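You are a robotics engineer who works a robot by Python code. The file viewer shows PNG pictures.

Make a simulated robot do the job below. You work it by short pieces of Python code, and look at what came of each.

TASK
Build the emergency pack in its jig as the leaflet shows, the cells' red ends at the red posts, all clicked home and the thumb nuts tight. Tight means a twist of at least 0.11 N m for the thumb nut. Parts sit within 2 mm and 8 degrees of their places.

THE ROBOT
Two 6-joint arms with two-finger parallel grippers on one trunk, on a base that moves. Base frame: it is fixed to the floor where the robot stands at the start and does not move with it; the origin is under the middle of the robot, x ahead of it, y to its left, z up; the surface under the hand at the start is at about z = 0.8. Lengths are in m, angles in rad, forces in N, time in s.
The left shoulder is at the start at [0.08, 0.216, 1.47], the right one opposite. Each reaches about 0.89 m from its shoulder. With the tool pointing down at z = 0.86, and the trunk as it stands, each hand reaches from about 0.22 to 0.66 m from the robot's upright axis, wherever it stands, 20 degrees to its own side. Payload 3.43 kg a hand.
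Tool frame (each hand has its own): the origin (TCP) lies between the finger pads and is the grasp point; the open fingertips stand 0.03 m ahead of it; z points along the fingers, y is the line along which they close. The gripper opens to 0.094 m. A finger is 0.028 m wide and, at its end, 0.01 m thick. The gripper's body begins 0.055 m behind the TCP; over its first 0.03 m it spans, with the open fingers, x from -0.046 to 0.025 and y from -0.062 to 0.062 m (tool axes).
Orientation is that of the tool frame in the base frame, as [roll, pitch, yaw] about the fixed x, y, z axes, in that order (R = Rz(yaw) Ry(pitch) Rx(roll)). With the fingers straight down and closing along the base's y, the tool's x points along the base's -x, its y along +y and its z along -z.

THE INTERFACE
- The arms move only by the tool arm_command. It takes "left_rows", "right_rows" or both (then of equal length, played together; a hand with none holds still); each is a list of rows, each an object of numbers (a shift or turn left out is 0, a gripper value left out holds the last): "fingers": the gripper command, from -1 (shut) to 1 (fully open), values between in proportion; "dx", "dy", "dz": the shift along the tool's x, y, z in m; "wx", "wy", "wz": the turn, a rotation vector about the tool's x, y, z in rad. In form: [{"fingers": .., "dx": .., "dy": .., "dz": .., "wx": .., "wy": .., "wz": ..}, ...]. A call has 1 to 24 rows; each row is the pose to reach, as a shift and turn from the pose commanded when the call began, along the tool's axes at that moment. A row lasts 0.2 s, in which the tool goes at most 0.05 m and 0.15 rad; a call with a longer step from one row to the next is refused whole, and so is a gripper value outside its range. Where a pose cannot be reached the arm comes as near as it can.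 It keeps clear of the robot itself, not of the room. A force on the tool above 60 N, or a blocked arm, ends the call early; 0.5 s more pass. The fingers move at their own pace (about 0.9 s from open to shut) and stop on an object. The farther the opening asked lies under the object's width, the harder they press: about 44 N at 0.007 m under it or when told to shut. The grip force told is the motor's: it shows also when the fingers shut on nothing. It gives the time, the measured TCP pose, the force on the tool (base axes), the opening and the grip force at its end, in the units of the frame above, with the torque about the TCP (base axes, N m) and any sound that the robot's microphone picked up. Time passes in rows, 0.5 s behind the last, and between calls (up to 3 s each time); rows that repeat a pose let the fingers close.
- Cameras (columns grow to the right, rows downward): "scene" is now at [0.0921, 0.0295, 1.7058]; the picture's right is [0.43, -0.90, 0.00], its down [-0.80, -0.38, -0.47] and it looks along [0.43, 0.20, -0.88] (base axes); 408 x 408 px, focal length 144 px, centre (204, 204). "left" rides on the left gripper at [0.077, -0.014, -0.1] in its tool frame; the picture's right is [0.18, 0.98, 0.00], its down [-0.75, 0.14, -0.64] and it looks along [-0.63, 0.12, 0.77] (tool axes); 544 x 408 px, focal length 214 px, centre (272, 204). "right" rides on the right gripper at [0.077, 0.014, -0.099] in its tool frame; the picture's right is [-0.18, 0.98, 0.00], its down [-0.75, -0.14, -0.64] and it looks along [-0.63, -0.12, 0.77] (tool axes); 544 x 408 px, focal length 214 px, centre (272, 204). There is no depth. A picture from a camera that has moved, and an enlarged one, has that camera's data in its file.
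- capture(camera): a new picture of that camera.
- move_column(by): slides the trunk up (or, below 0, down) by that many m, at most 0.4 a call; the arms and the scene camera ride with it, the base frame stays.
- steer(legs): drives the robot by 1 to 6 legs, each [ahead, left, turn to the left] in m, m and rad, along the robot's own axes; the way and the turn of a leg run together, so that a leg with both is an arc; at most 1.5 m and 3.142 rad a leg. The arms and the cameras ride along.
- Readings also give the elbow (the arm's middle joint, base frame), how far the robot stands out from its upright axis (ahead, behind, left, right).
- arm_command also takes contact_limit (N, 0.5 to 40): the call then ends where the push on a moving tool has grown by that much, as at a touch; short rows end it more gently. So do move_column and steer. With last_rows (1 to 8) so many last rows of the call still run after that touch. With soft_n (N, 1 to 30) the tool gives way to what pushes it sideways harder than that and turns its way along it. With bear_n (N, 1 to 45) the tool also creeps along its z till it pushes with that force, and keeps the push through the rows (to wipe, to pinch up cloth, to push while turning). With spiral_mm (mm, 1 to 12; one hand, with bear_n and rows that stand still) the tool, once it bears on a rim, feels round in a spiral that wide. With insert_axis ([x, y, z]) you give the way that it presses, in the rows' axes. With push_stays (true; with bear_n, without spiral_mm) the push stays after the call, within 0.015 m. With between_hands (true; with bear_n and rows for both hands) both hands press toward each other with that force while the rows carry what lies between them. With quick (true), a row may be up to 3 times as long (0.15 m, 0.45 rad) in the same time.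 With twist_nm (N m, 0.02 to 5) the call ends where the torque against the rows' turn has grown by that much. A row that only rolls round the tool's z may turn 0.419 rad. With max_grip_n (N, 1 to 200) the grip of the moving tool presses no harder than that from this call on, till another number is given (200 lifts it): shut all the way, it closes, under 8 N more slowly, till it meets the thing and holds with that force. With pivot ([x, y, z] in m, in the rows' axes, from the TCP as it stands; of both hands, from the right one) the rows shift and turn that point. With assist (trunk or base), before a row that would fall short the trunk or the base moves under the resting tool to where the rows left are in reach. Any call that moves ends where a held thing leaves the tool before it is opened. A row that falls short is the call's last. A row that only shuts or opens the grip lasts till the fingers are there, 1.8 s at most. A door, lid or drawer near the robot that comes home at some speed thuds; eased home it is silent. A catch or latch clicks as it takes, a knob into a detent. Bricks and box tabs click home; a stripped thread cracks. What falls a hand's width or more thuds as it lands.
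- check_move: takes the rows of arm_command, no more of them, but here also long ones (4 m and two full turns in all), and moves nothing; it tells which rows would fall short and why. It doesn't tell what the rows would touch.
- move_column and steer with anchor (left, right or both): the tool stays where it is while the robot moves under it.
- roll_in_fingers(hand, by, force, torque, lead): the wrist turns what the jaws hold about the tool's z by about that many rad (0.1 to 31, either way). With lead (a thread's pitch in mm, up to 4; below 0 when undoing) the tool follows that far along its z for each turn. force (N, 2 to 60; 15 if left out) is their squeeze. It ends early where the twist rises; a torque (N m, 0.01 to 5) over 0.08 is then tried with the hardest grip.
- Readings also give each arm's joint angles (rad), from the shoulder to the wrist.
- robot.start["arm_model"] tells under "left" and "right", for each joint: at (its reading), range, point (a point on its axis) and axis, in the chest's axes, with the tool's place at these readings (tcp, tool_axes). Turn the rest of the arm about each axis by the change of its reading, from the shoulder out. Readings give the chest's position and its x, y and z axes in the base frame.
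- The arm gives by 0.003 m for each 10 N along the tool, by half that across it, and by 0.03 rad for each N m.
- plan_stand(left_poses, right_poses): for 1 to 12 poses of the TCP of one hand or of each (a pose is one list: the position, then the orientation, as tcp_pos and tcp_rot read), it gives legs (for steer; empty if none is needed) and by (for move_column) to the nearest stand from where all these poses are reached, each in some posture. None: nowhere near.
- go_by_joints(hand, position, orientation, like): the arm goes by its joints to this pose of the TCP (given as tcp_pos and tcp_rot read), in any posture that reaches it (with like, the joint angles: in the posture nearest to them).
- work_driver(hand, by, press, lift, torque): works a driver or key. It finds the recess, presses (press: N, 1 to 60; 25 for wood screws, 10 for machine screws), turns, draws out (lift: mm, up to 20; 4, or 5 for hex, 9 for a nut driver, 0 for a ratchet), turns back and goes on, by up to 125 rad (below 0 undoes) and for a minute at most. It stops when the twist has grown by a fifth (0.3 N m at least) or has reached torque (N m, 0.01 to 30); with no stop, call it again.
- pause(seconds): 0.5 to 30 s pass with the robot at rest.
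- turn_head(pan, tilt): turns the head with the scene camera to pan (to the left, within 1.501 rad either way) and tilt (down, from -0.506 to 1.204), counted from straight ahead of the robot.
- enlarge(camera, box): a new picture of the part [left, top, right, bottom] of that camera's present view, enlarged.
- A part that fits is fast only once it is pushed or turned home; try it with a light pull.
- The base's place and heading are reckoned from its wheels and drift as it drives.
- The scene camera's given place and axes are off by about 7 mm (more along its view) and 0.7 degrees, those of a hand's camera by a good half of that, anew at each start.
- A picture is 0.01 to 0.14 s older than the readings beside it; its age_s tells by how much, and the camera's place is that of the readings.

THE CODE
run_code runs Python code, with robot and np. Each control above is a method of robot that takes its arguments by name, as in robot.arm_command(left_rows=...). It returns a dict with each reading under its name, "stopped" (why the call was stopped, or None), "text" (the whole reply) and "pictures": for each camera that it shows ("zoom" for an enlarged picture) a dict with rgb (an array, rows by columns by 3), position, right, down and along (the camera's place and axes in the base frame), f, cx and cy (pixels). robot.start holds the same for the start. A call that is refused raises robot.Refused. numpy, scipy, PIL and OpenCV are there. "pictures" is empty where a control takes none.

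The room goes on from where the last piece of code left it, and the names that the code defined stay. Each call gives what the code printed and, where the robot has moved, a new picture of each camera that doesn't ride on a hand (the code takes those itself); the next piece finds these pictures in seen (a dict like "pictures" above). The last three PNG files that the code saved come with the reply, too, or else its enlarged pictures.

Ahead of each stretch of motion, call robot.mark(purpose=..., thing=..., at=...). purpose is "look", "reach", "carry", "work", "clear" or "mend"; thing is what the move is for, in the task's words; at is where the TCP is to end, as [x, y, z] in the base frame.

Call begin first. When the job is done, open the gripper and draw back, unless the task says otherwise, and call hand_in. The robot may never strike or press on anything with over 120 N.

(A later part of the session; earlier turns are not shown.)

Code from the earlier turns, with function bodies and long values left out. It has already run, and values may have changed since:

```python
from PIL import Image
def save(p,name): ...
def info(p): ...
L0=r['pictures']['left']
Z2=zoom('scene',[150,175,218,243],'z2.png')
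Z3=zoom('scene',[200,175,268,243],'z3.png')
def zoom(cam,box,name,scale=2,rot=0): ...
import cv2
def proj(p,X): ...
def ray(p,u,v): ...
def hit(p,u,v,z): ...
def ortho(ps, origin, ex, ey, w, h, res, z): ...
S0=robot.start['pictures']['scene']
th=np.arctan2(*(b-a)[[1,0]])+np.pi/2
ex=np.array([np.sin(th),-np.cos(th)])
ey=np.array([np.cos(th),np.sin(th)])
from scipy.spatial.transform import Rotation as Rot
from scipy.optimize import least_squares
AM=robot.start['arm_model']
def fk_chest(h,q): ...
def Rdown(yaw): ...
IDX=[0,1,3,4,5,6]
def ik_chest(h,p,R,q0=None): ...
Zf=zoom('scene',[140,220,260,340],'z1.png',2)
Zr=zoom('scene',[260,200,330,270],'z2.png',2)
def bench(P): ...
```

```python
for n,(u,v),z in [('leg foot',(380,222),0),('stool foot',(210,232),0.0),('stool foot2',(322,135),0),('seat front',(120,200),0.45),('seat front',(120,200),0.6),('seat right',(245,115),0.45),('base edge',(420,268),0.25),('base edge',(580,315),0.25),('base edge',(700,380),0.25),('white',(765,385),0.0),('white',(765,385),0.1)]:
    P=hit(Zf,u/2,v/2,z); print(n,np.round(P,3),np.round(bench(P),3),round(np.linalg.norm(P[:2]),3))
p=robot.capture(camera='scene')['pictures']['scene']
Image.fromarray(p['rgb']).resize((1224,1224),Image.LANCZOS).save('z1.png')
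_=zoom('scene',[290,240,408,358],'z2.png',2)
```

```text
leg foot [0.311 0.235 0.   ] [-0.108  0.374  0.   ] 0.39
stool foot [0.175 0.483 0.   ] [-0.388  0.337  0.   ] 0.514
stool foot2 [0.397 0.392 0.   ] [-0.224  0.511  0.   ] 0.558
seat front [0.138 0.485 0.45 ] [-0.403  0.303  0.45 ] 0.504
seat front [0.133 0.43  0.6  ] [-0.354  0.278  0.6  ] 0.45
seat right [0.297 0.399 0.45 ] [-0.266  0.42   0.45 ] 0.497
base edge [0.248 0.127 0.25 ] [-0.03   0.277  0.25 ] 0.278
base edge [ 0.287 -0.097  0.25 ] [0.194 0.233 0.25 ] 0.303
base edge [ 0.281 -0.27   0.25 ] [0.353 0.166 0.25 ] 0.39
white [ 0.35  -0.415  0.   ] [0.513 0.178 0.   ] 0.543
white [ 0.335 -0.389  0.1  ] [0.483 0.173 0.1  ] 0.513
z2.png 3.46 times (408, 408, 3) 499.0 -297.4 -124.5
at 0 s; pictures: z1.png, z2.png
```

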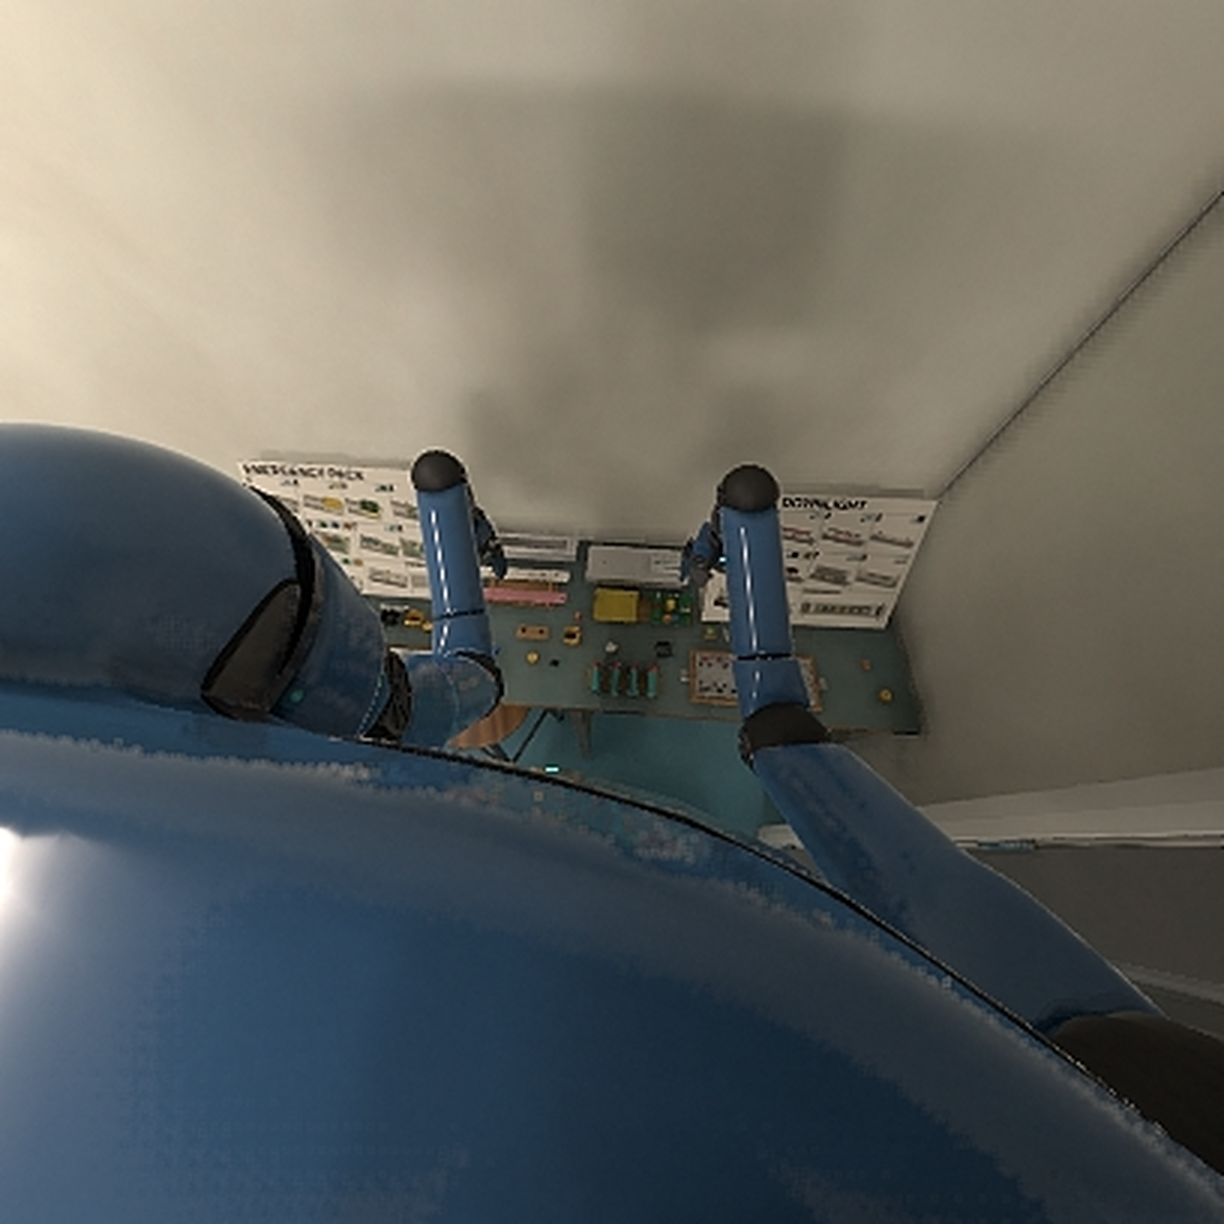

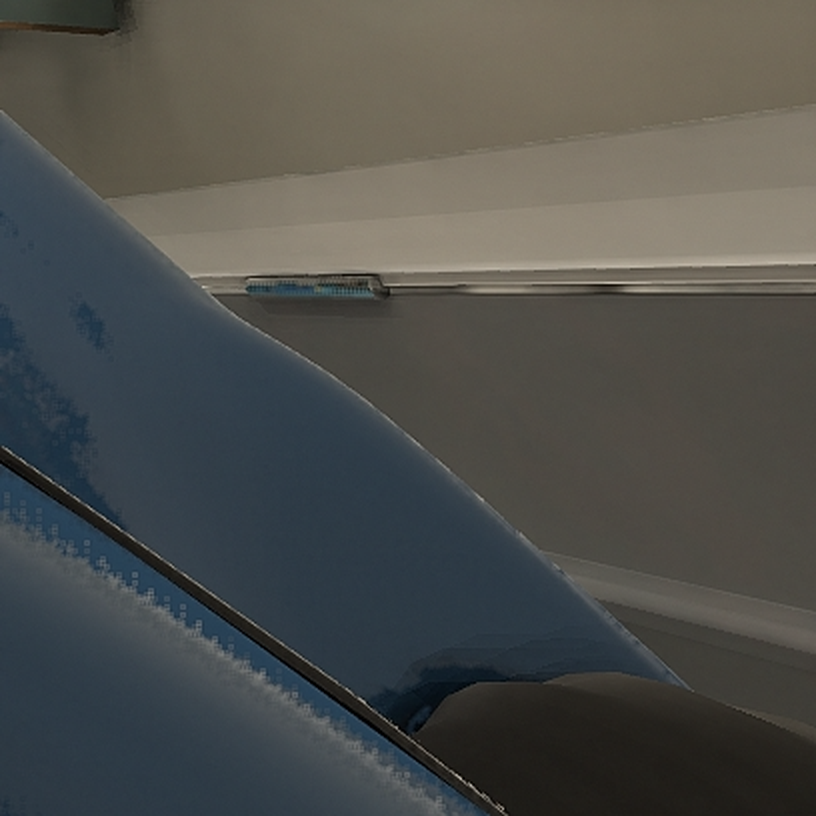

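```python
def tri(obs):
    A=np.zeros((3,3)); b=np.zeros(3)
    for p,u,v in obs:
        d=ray(p,u,v); M=np.eye(3)-np.outer(d,d); A+=M; b+=M@np.asarray(p['position'])
    X=np.linalg.solve(A,b)
    e=[np.linalg.norm(np.cross(X-np.asarray(p['position']),ray(p,u,v))) for p,u,v in obs]
    return X,np.round(np.array(e)*1000,1)
def zp(cam,box): return robot.enlarge(camera=cam,box=box)['pictures']['zoom']
Ra=zp('right',[30,145,120,212]); Rb=zp('right',[330,0,530,150]); La=zp('left',[0,0,200,150]); Rc=zp('right',[60,0,280,165]); Rd=zp('right',[265,60,385,150]); Lb=zp('left',[180,0,380,150]); Lc=zp('left',[380,0,544,123])
f180=lambda u,v:((1088-u)/2,(816-v)/2)
for n,obs in [('nutR top',[(Zr,412/2,370/2),(Ra,*f180(822,534))]),
  ('yellow hole',[(Z2,600/2,358/2),(Rb,*f180(531,669)),(La,*f180(473,78))]),
  ('yellow hole RL',[(Rb,*f180(531,669)),(La,*f180(473,78))]),
  ('yellow hole2',[(Z2,726/2,283/2),(Rb,*f180(790,269))]),
  ('nutL top',[(Z2,330/2,529/2),(La,*f180(201,787))]),
  ('jig corner',[(Z3,362/2,492/2),(Rc,*f180(95,441))]),
  ('cover hole',[(Z2,621/2,146/2),(Rb,*f180(456,119))]),
  ]:
    X,e=tri(obs); print(n,np.round(X,4),np.round(bench(X),4),e)
```

```text
nutR top [ 0.5901 -0.3739  0.8224] [0.5605 0.417  0.8224] [3.2 3.2]
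yellow hole [0.5104 0.2552 0.8153] [-0.0554  0.568   0.8153] [5.5 2.8 7.5]
yellow hole RL [0.5129 0.254  0.8169] [-0.0534  0.5699  0.8169] [4.8 4.8]
yellow hole2 [0.5938 0.2151 0.7947] [0.0119 0.6314 0.7947] [0.6 0.6]
nutL top [0.3533 0.3444 0.808 ] [-0.195   0.4532  0.808 ] [6.7 6.7]
jig corner [0.5219 0.0323 0.8037] [0.1568 0.4988 0.8037] [4.1 4.1]
cover hole [0.6475 0.3111 0.8142] [-0.0585  0.716   0.8142] [2.5 2.5]
at 0 s; pictures: 036_zoom.png, 037_zoom.png, 038_zoom.png
```

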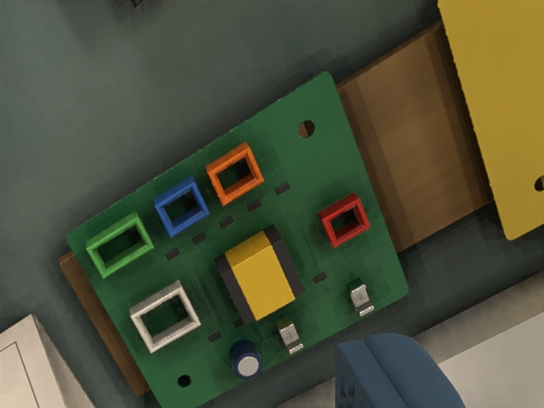

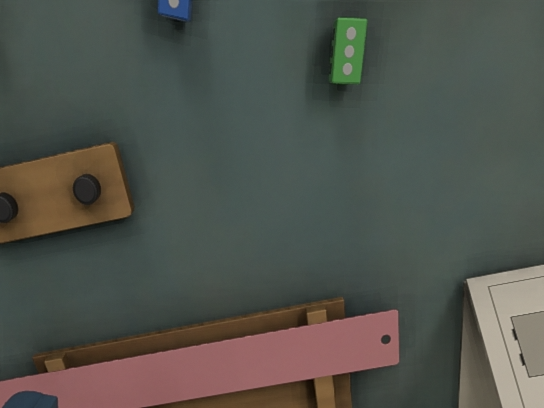

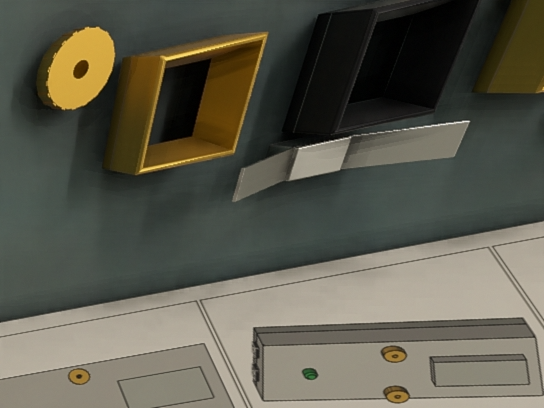

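```python
Zd=zp('scene',[290,240,408,358])
Re=zp('right',[0,0,120,90])
Image.fromarray(Re['rgb']).resize((1088,816),Image.LANCZOS).rotate(180).save('z1.png')
def az(p,u,v):
    d=bench(ray(p,u,v)); return bench(p['position'])[:2],d[:2]/np.linalg.norm(d[:2])
def inter(a,b):
    t=np.linalg.solve(np.c_[a[1],-b[1]],b[0]-a[0]); return a[0]+t[0]*a[1]
for uv in [(105,198),(816,105),(170,237),(816,185),(200,275),(816,265)]: print(uv,az(Zd,uv[0]/2,uv[1]/2))
print(inter(az(Zd,816/2,105/2),az(Rc,*f180(1088,632))))
print(inter(az(Zd,816/2,185/2),az(Rc,*f180(1088,732))))
print(inter(az(Zd,816/2,265/2),az(Rc,*f180(1000,815))))
_=zoom('scene',[225,235,293,303],'z2.png',2)
```

```text
(105, 198) (array([0.00545262, 0.09655532]), array([0.98284743, 0.1844205 ]))
(816, 105) (array([0.00545262, 0.09655532]), array([0.98228616, 0.18738704]))
(170, 237) (array([0.00545262, 0.09655532]), array([0.99135182, 0.13123095]))
(816, 185) (array([0.00545262, 0.09655532]), array([0.99037024, 0.13844415]))
(200, 275) (array([0.00545262, 0.09655532]), array([0.99618014, 0.08732196]))
(816, 265) (array([0.00545262, 0.09655532]), array([0.99604473, 0.08885321]))
[0.5746145  0.20513219]
[0.55368421 0.17319277]
[0.53361609 0.14367069]
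z2.png 6.00 times (408, 408, 3) 865.9 -126.0 -186.0
at 0 s; pictures: z1.png, z2.png
```

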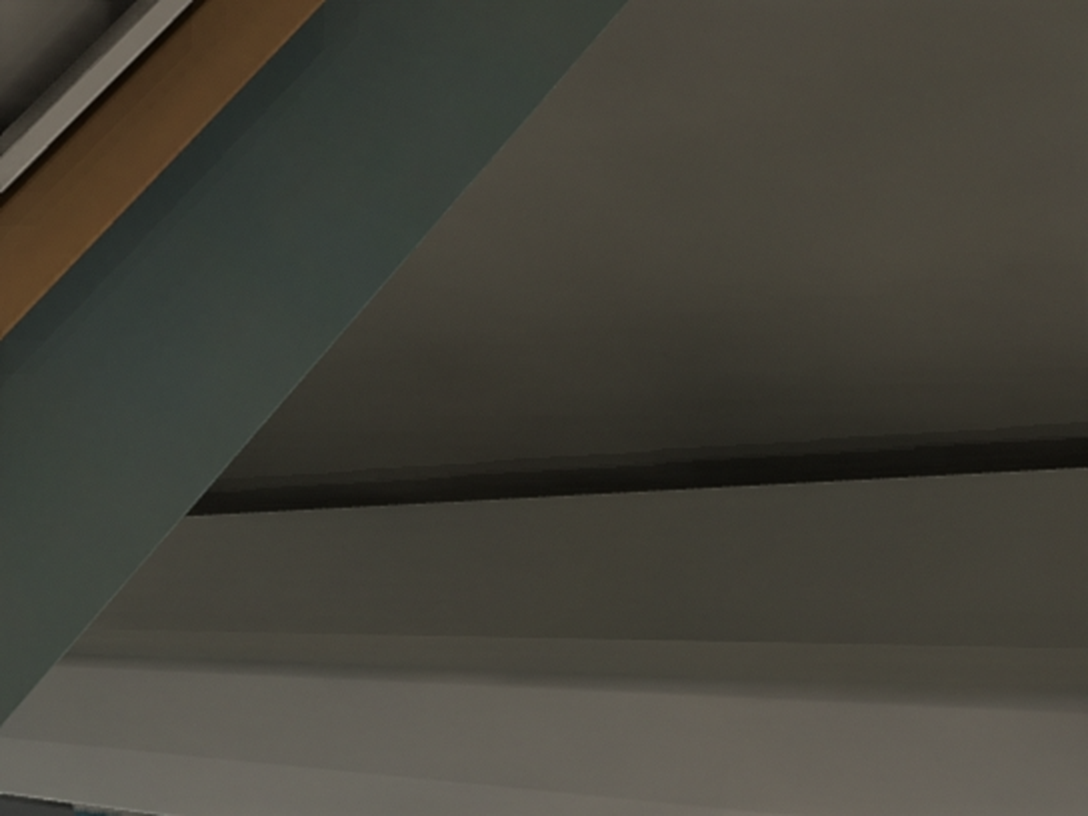

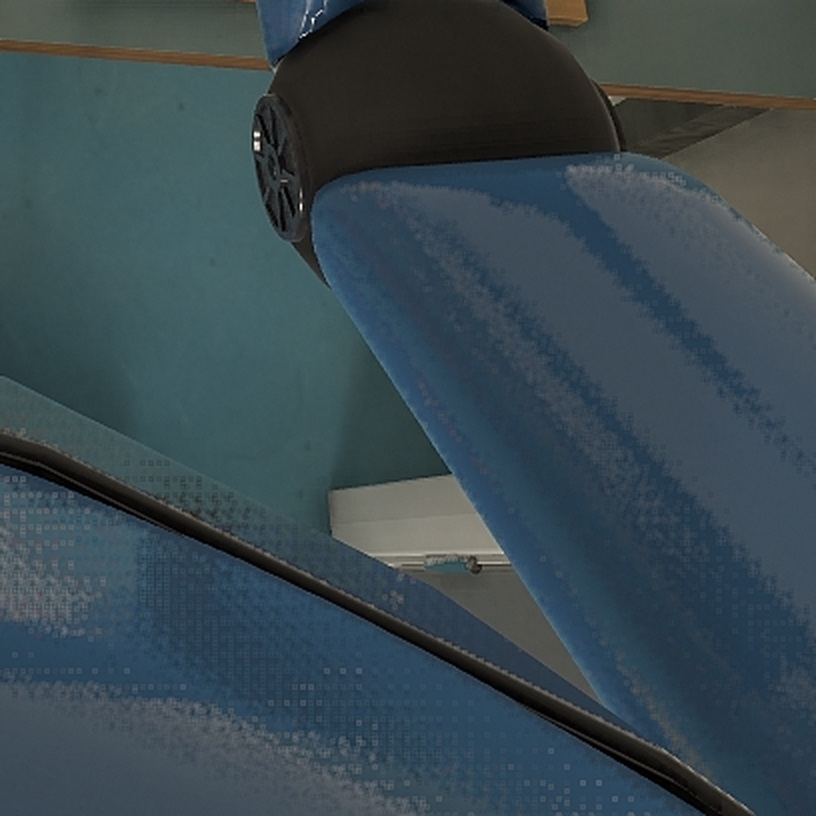

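```python
from scipy.spatial.transform import Slerp
ST=dict(robot.start)
LOG=[]
def upd(r):
    global ST
    for k,v in r.items():
        if k not in('pictures',): ST[k]=v
    return r
def pose(h):
    return np.array(ST[h+'_tcp_pos'],float),Rot.from_euler('xyz',ST[h+'_tcp_rot']).as_matrix()
def W(bx,by,z): return np.r_[bx*ex+by*ey,z]
def Rb_(yaw,pitch=0,roll=0):
    # yaw relative to the bench; pitch>0 fingers forward; roll about the heading
    return Rot.from_euler('z',th+yaw).as_matrix()@Rot.from_euler('y',-pitch).as_matrix()@Rot.from_euler('x',roll).as_matrix()@Rdown(0)
def byaw(R):
    v=-R[:,0]; return (np.arctan2(v[1],v[0])-th+np.pi)%(2*np.pi)-np.pi
def path(p0,R0,wps,v=0.04,w=0.12,blend=0.03,n=None):
    # wps: list of (p,R); returns poses per row, eased, corners rounded
    P=[np.asarray(p0,float)]+[np.asarray(a[0],float) for a in wps]; Rs=[R0]+[a[1] for a in wps]
    seg=[max(np.linalg.norm(P[i+1]-P[i])/v,np.linalg.norm(Rot.from_matrix(Rs[i+1]@Rs[i].T).as_rotvec())/w,1e-6) for i in range(len(P)-1)]
    S=np.r_[0,np.cumsum(seg)]; T=S[-1]
    sl=Slerp(S,Rot.from_matrix(np.array(Rs)))
    N=n or max(1,int(np.ceil(T+ (1.5 if T>2 else 0.5))))
    if N>=4:
        vel=np.ones(N); vel[0]=.45; vel[-1]=.3; vel[-2]=.75
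    elif N>=2:
        vel=np.ones(N); vel[-1]=.6
    else: vel=np.ones(1)
    s=np.cumsum(vel)/vel.sum()*T
    Pa=np.array(P)
    def pos(x): return np.array([np.interp(x,S,Pa[:,k]) for k in range(3)])
    out=[]
    for x in s:
        x=min(x,T); b=min(blend/v,x,T-x)
        pp=np.mean([pos(x+d) for d in np.linspace(-b,b,7)],0) if len(P)>2 else pos(x)
        out.append((pp,sl([x]).as_matrix()[0]))
    return out
def rows_from(p0,R0,poses,fingers=None):
    rows=[]
    for i,(p,R) in enumerate(poses):
        d=R0.T@(p-p0); wv=Rot.from_matrix(R0.T@R).as_rotvec()
        r=dict(dx=float(d[0]),dy=float(d[1]),dz=float(d[2]),wx=float(wv[0]),wy=float(wv[1]),wz=float(wv[2]))
        if fingers is not None:
            f=fingers[i] if isinstance(fingers,(list,np.ndarray)) else fingers
            if f is not None: r['fingers']=float(f)
        rows.append(r)
    return rows
def gapcmd(g): return float(np.clip(g/0.094*2-1,-1,1))
def rep(r,hs=('left','right')):
    s='t=%.1f stopped=%s'%(r['t'],r['stopped'])
    for h in hs:
        p,R=pose(h); s+='\n %s b=%s yaw=%.3f tilt=%s F=%s T=%s gap=%.4f gf=%.1f'%(h,np.round(bench(p),4),byaw(R),np.round(bench(R[:,2])[:2],4),np.round(bench(r[h+'_force']),1),np.round(bench(r[h+'_torque']),2),r[h+'_finger_gap'],r[h+'_gripper_force'])
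    print(s)
    known=('t:','left_','right_','trunk travel','robot x','stands out','chest','head pan')
    ex_=[l for l in r['text'].split('\n') if not l.startswith(known)]
    if ex_: print('  >>',' | '.join(ex_))
def plan(h,wps,fingers=None,**k):
    p0,R0=pose(h); ps=path(p0,R0,wps,**k); return rows_from(p0,R0,ps,fingers)
def chk(h,rows):
    r=robot.check_move(**{h+'_rows':rows}); print(len(rows),'rows:',r['text'])
rows=plan('left',[(W(-0.50,0.42,1.06),Rb_(0.3,0.3))])
chk('left',rows)
print(ST['left_tcp_pos'],ST['left_tcp_rot'],L0['position'],L0['right'],L0['down'],L0['along'],L0['f'])
```

```text
9 rows: every row is in reach
[0.4306, 0.4729, 1.0201] [3.141, 0.0, -3.141] [0.3533 0.4593 1.1198] [-1.847e-01  9.828e-01 -9.000e-04] [0.7533 0.1422 0.6421] [ 0.6311  0.1179 -0.7667] 214.5
at 0 s; pictures: scene
```

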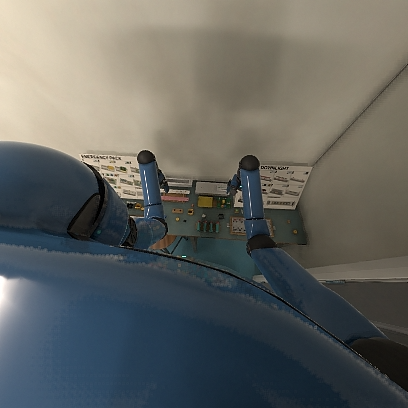

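```python
def go(h,wps,fingers=None,opts={},quiet=False,**k):
    rows=plan(h,wps,fingers,**k)
    r=upd(robot.arm_command(**{h+'_rows':rows},**opts))
    if not quiet: rep(r,(h,))
    return r
VIEWS={}
def snap(cam,name,box=None,tile=136):
    # full picture + enlarged tiles, kept for later measuring
    full=robot.capture(camera=cam)['pictures'][cam]
    H,Wd=full['rgb'].shape[:2]
    v=dict(cam=cam,full=full,tiles=[],name=name)
    if cam!='scene':
        v['tcp']=pose(cam)
    if box is None: box=[0,0,Wd,H*3//4]
    tw=tile; thh=int(round(tile*H/Wd))
    xs=np.arange(box[0],box[2],tw-4); ys=np.arange(box[1],box[3],thh-3)
    for y in ys:
        for x in xs:
            x0=int(min(x,Wd-tw)); y0=int(min(y,H-thh))
            v['tiles'].append(zp(cam,[x0,y0,x0+tw,y0+thh]))
    VIEWS[name]=v; return v
def mosaic(v,box=None,s=4):
    f=v['full']; H,Wd=f['rgb'].shape[:2]
    if box is None: box=[0,0,Wd,H]
    us=box[0]+(np.arange(int((box[2]-box[0])*s))+.5)/s; vs=box[1]+(np.arange(int((box[3]-box[1])*s))+.5)/s
    U,V=np.meshgrid(us,vs); out=np.zeros(U.shape+(3,),np.uint8)
    for p in [f]+sorted(v['tiles'],key=lambda t:t['f']):
        k=p['f']/f['f']; u=(U-f['cx'])*k+p['cx']; w=(V-f['cy'])*k+p['cy']; h_,w_=p['rgb'].shape[:2]
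        m=(u>=.5)&(u<=w_-.5)&(w>=.5)&(w<=h_-.5)
        if not m.any(): continue
        im=cv2.remap(np.ascontiguousarray(p['rgb']).astype(np.uint8),(u-.5).astype(np.float32),(w-.5).astype(np.float32),cv2.INTER_CUBIC)
        out[m]=im[m]
    return out
vL0=snap('left','L0',[0,0,544,330]); vR0=snap('right','R0')
tgt=W(-0.50,0.39,1.06)
robot.mark(purpose='look',thing='leaflet of the emergency pack',at=tgt.tolist())
go('left',[(tgt,Rb_(0.3,0.3))])
vL1=snap('left','L1',[0,0,544,330])
Image.fromarray(mosaic(vL1,s=3)).rotate(180).save('z1.png')
```

```text
t=2.4 stopped=None
 left b=[-0.5024  0.3907  1.0584] yaw=0.301 tilt=[-0.0842  0.2833] F=[-0.4 -0.3  0.9] T=[ 0.01 -0.03  0.05] gap=0.0938 gf=0.0
  >> left joints allow a turn about the tool's z of: [2.269, -3.665]
at 2 s; pictures: scene, z1.png
```

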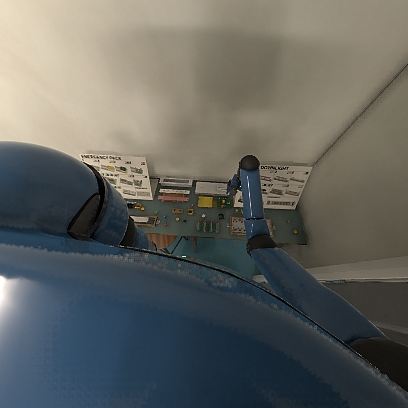

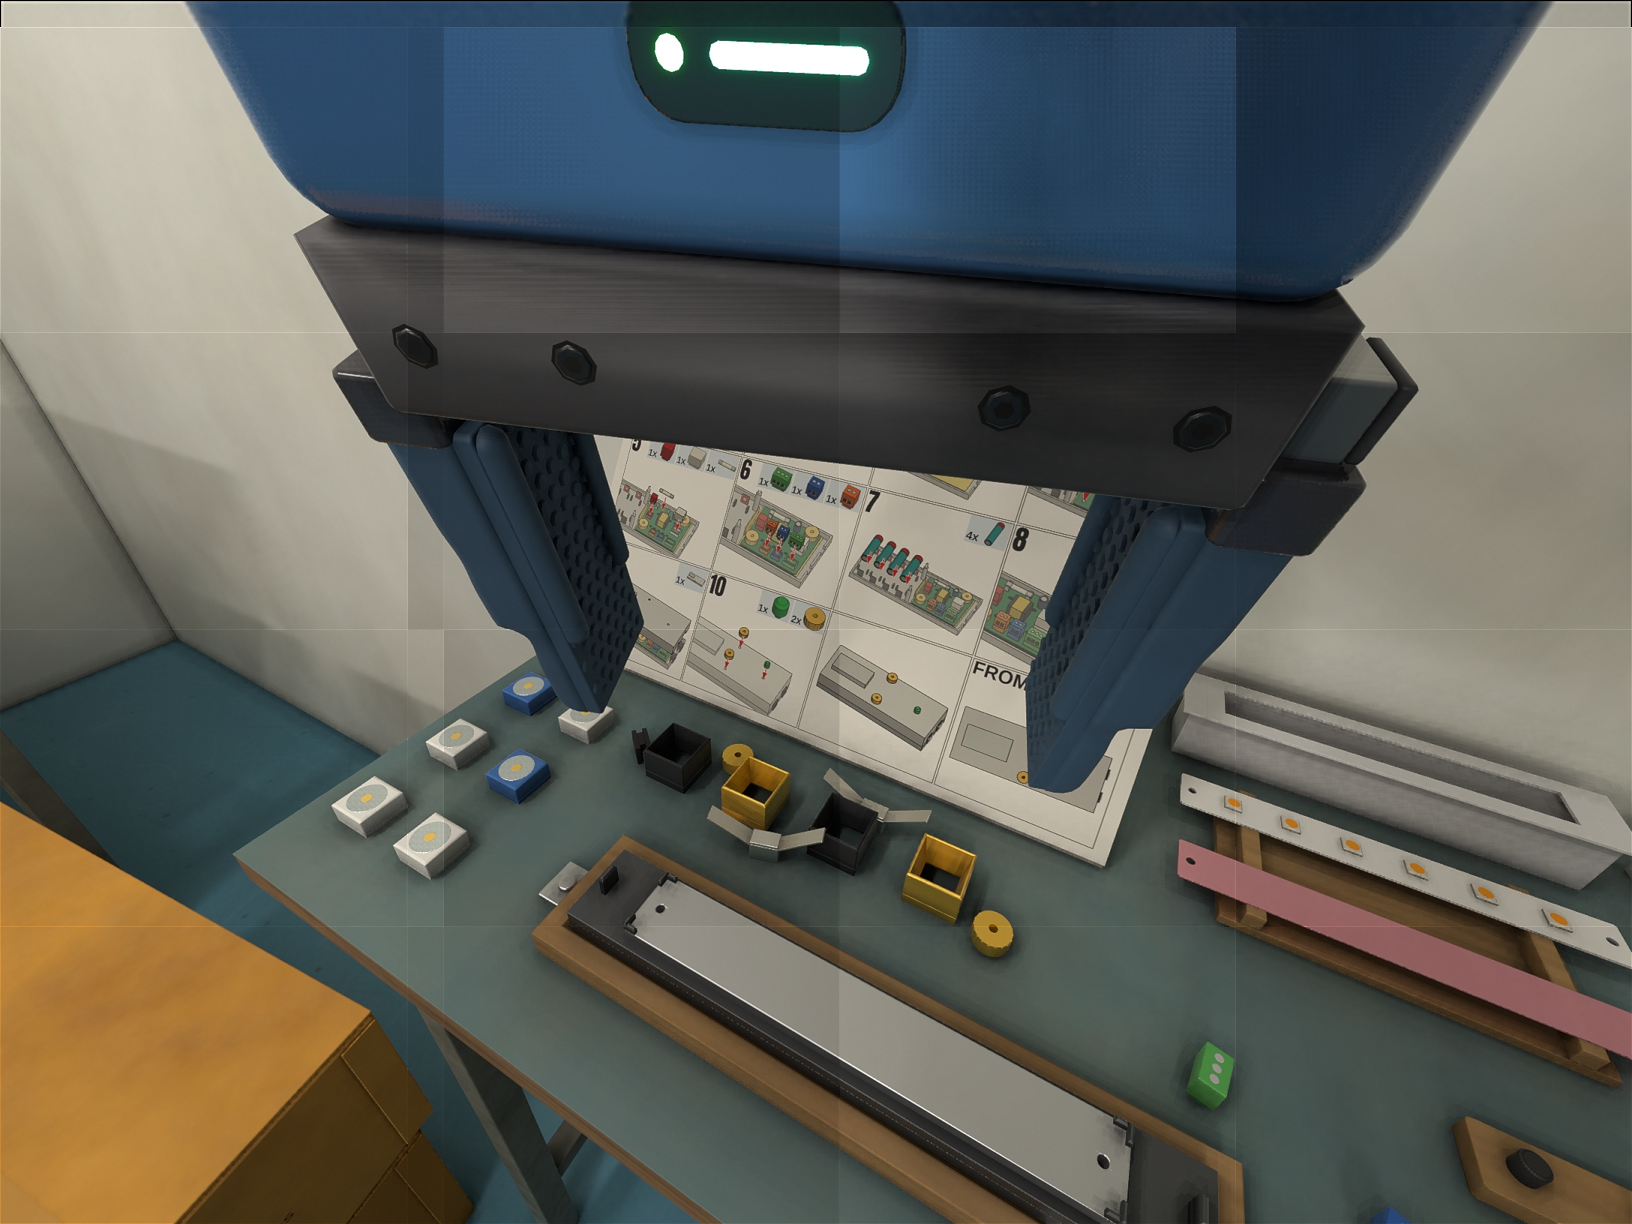

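```python
def box180(x0,y0,x1,y1,s=3): return [544-x1/s,408-y1/s,544-x0/s,408-y0/s]
def zb(cam,b,name,scale=2):
    return zoom(cam,[int(round(x)) for x in b],name,scale,180)
_=zb('left',box180(600,425,800,575),'z1.png')
_=zb('left',box180(700,450,900,600),'z2.png')
_=zb('left',box180(610,555,850,735),'z3.png')
```

```text
z1.png 8.12 times (408, 544, 3) 1741.3 -40.6 -96.4
z2.png 8.12 times (408, 544, 3) 1741.3 227.3 -31.5
z3.png 6.80 times (408, 544, 3) 1458.4 74.8 278.8
at 2 s; pictures: z1.png, z2.png, z3.png
```

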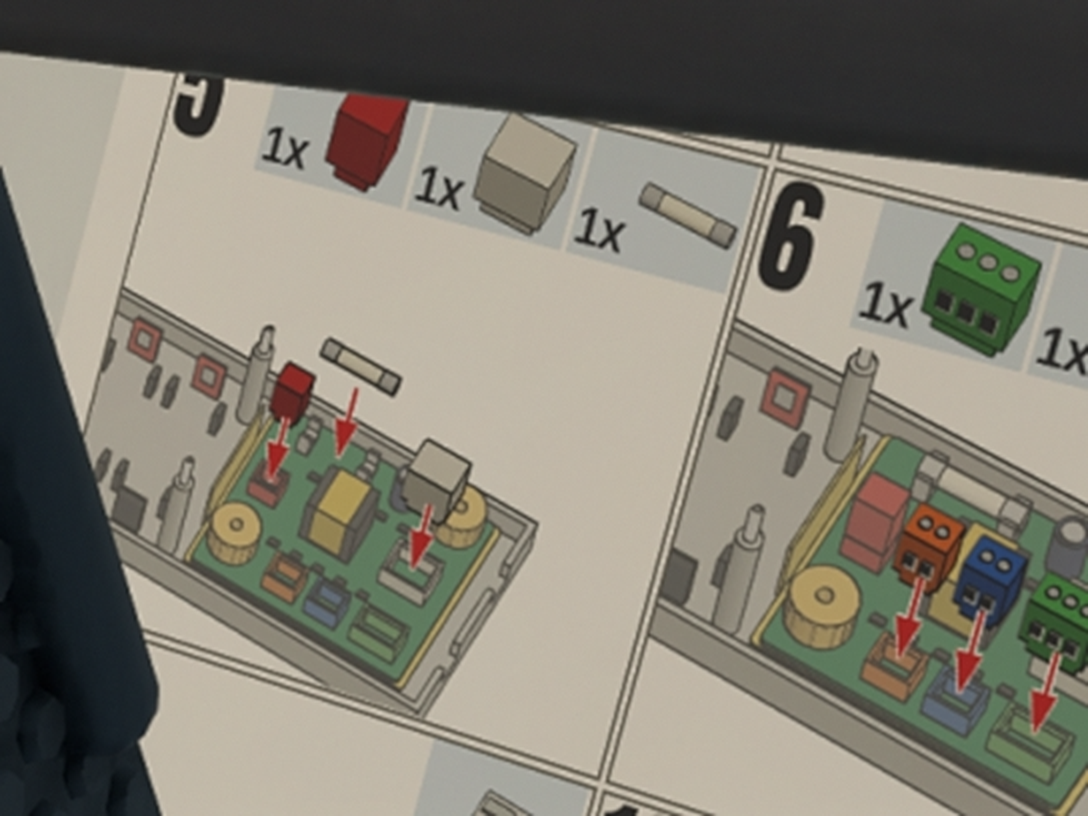

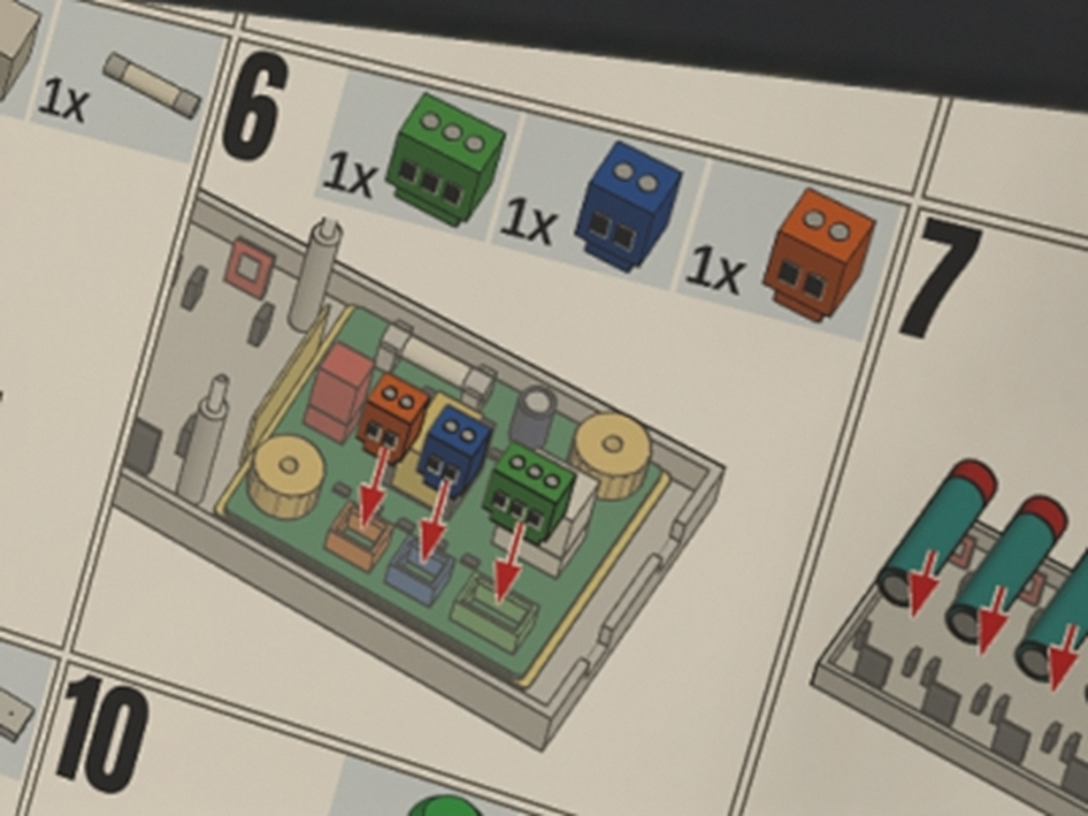

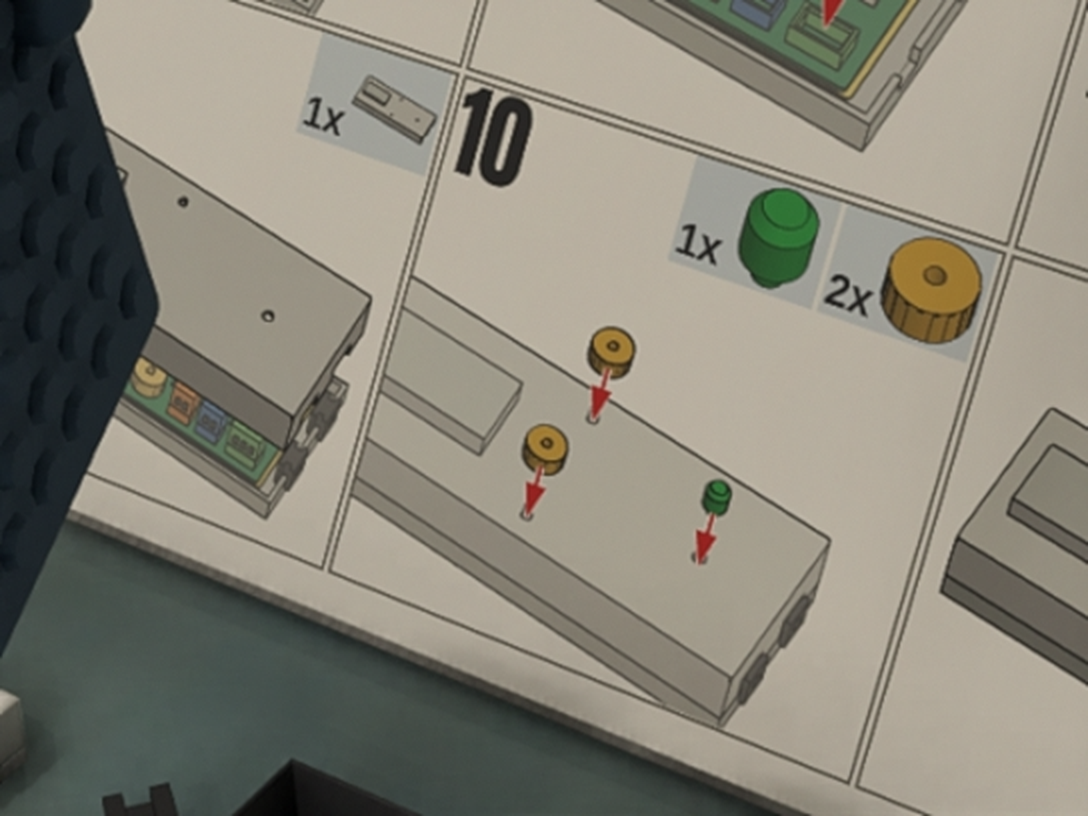

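```python
_=zb('left',box180(590,680,850,875),'z1.png')
vS1=snap('scene','S1',[70,150,320,260],tile=68)
o=ortho(vS1['tiles'],ex*-0.9+ey*0.3,ex,ey,1.6,0.5,0.001,0.8)
Image.fromarray(o).save('o.png')
o=ortho(vL1['tiles'],ex*-0.95+ey*0.3,ex,ey,0.8,0.4,0.0005,0.81)
Image.fromarray(o).save('o2.png')
```

```text
z1.png 6.28 times (408, 544, 3) 1346.2 71.1 552.4
at 2 s; pictures: z1.png, o.png, o2.png
```

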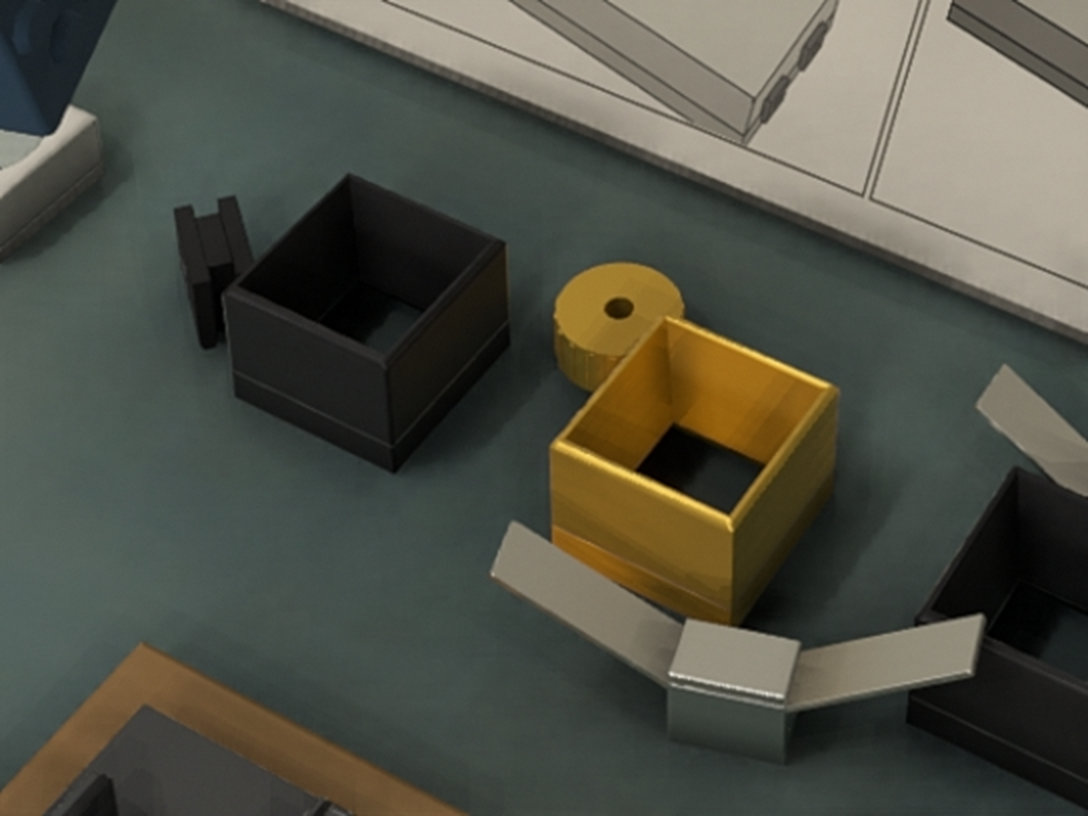

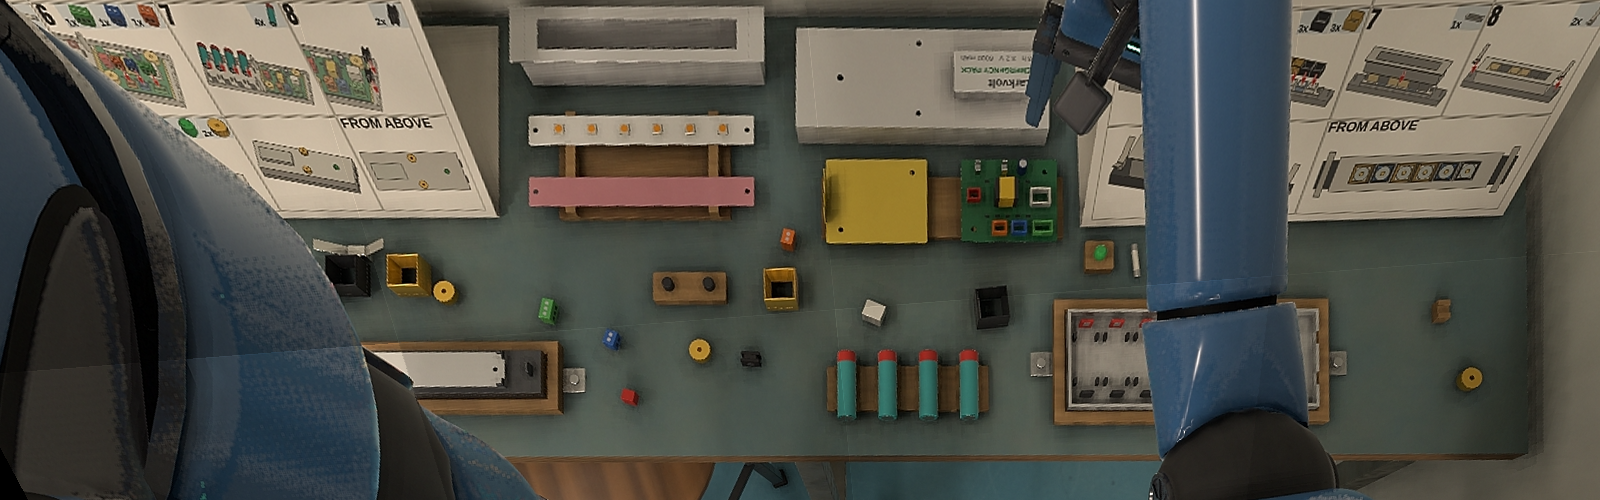

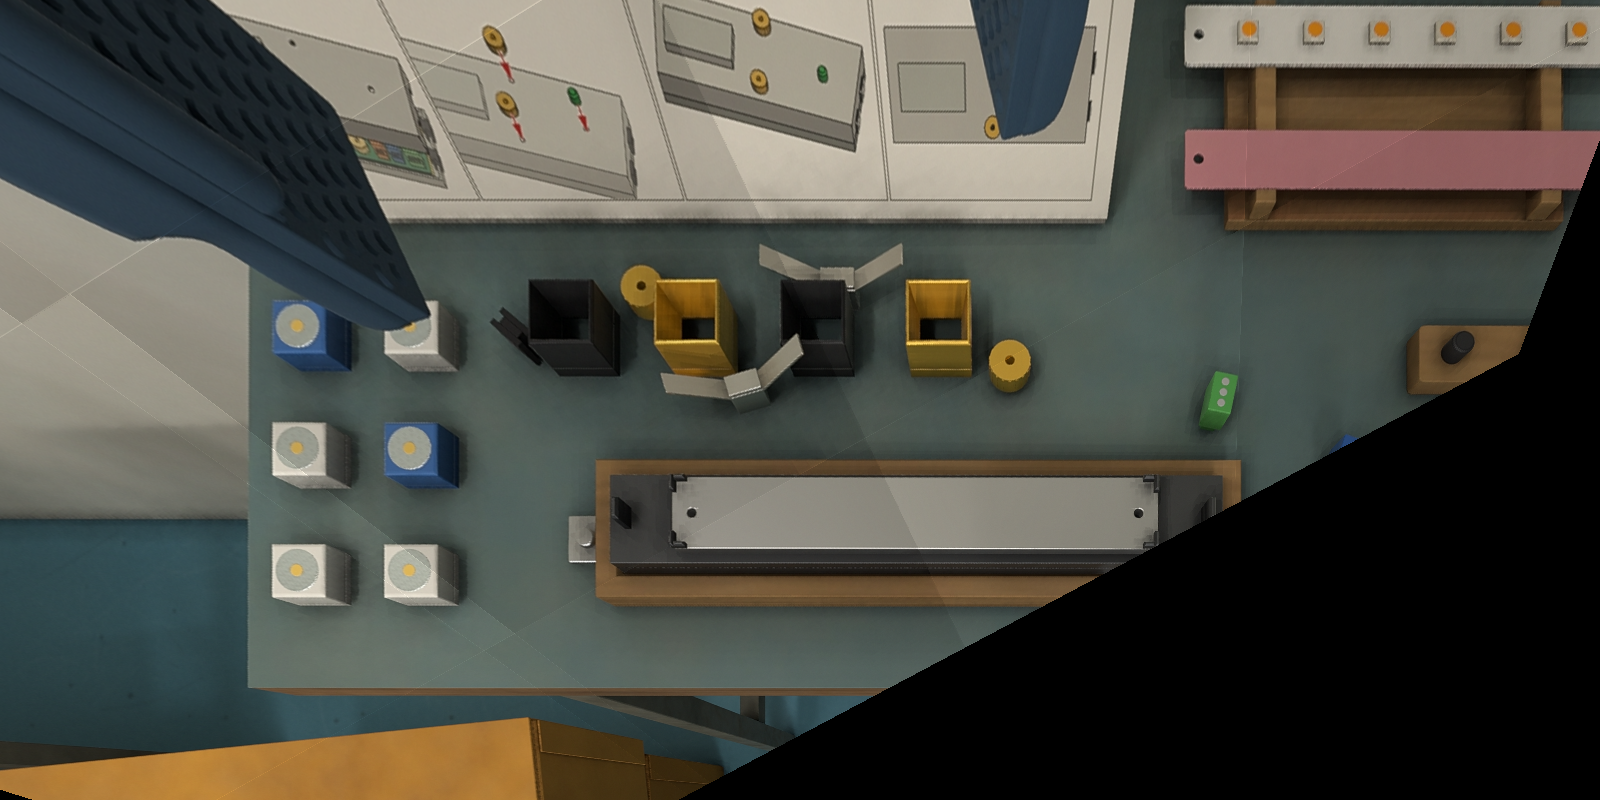

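```python
def show(v,box,name,s=None,rot=True):
    if s is None: s=min(1200/(box[2]-box[0]),900/(box[3]-box[1]))
    im=Image.fromarray(mosaic(v,box,s))
    if rot and v['cam']!='scene': im=im.rotate(180)
    im.save(name); print(name,v['name'],box,'s=%.3f'%s,im.size)
_=zb('left',box180(430,400,750,740),'z1.png')
_=zb('left',box180(960,470,1320,810),'z2.png')
_=zoom('scene',[96,160,130,194],'z3.png',2.5)
```

```text
z1.png 3.58 times (408, 544, 3) 767.6 1.8 153.9
z2.png 3.61 times (408, 544, 3) 774.3 661.9 238.3
z3.png 12.00 times (408, 408, 3) 1731.7 1296.0 528.0
at 2 s; pictures: z1.png, z2.png, z3.png
```

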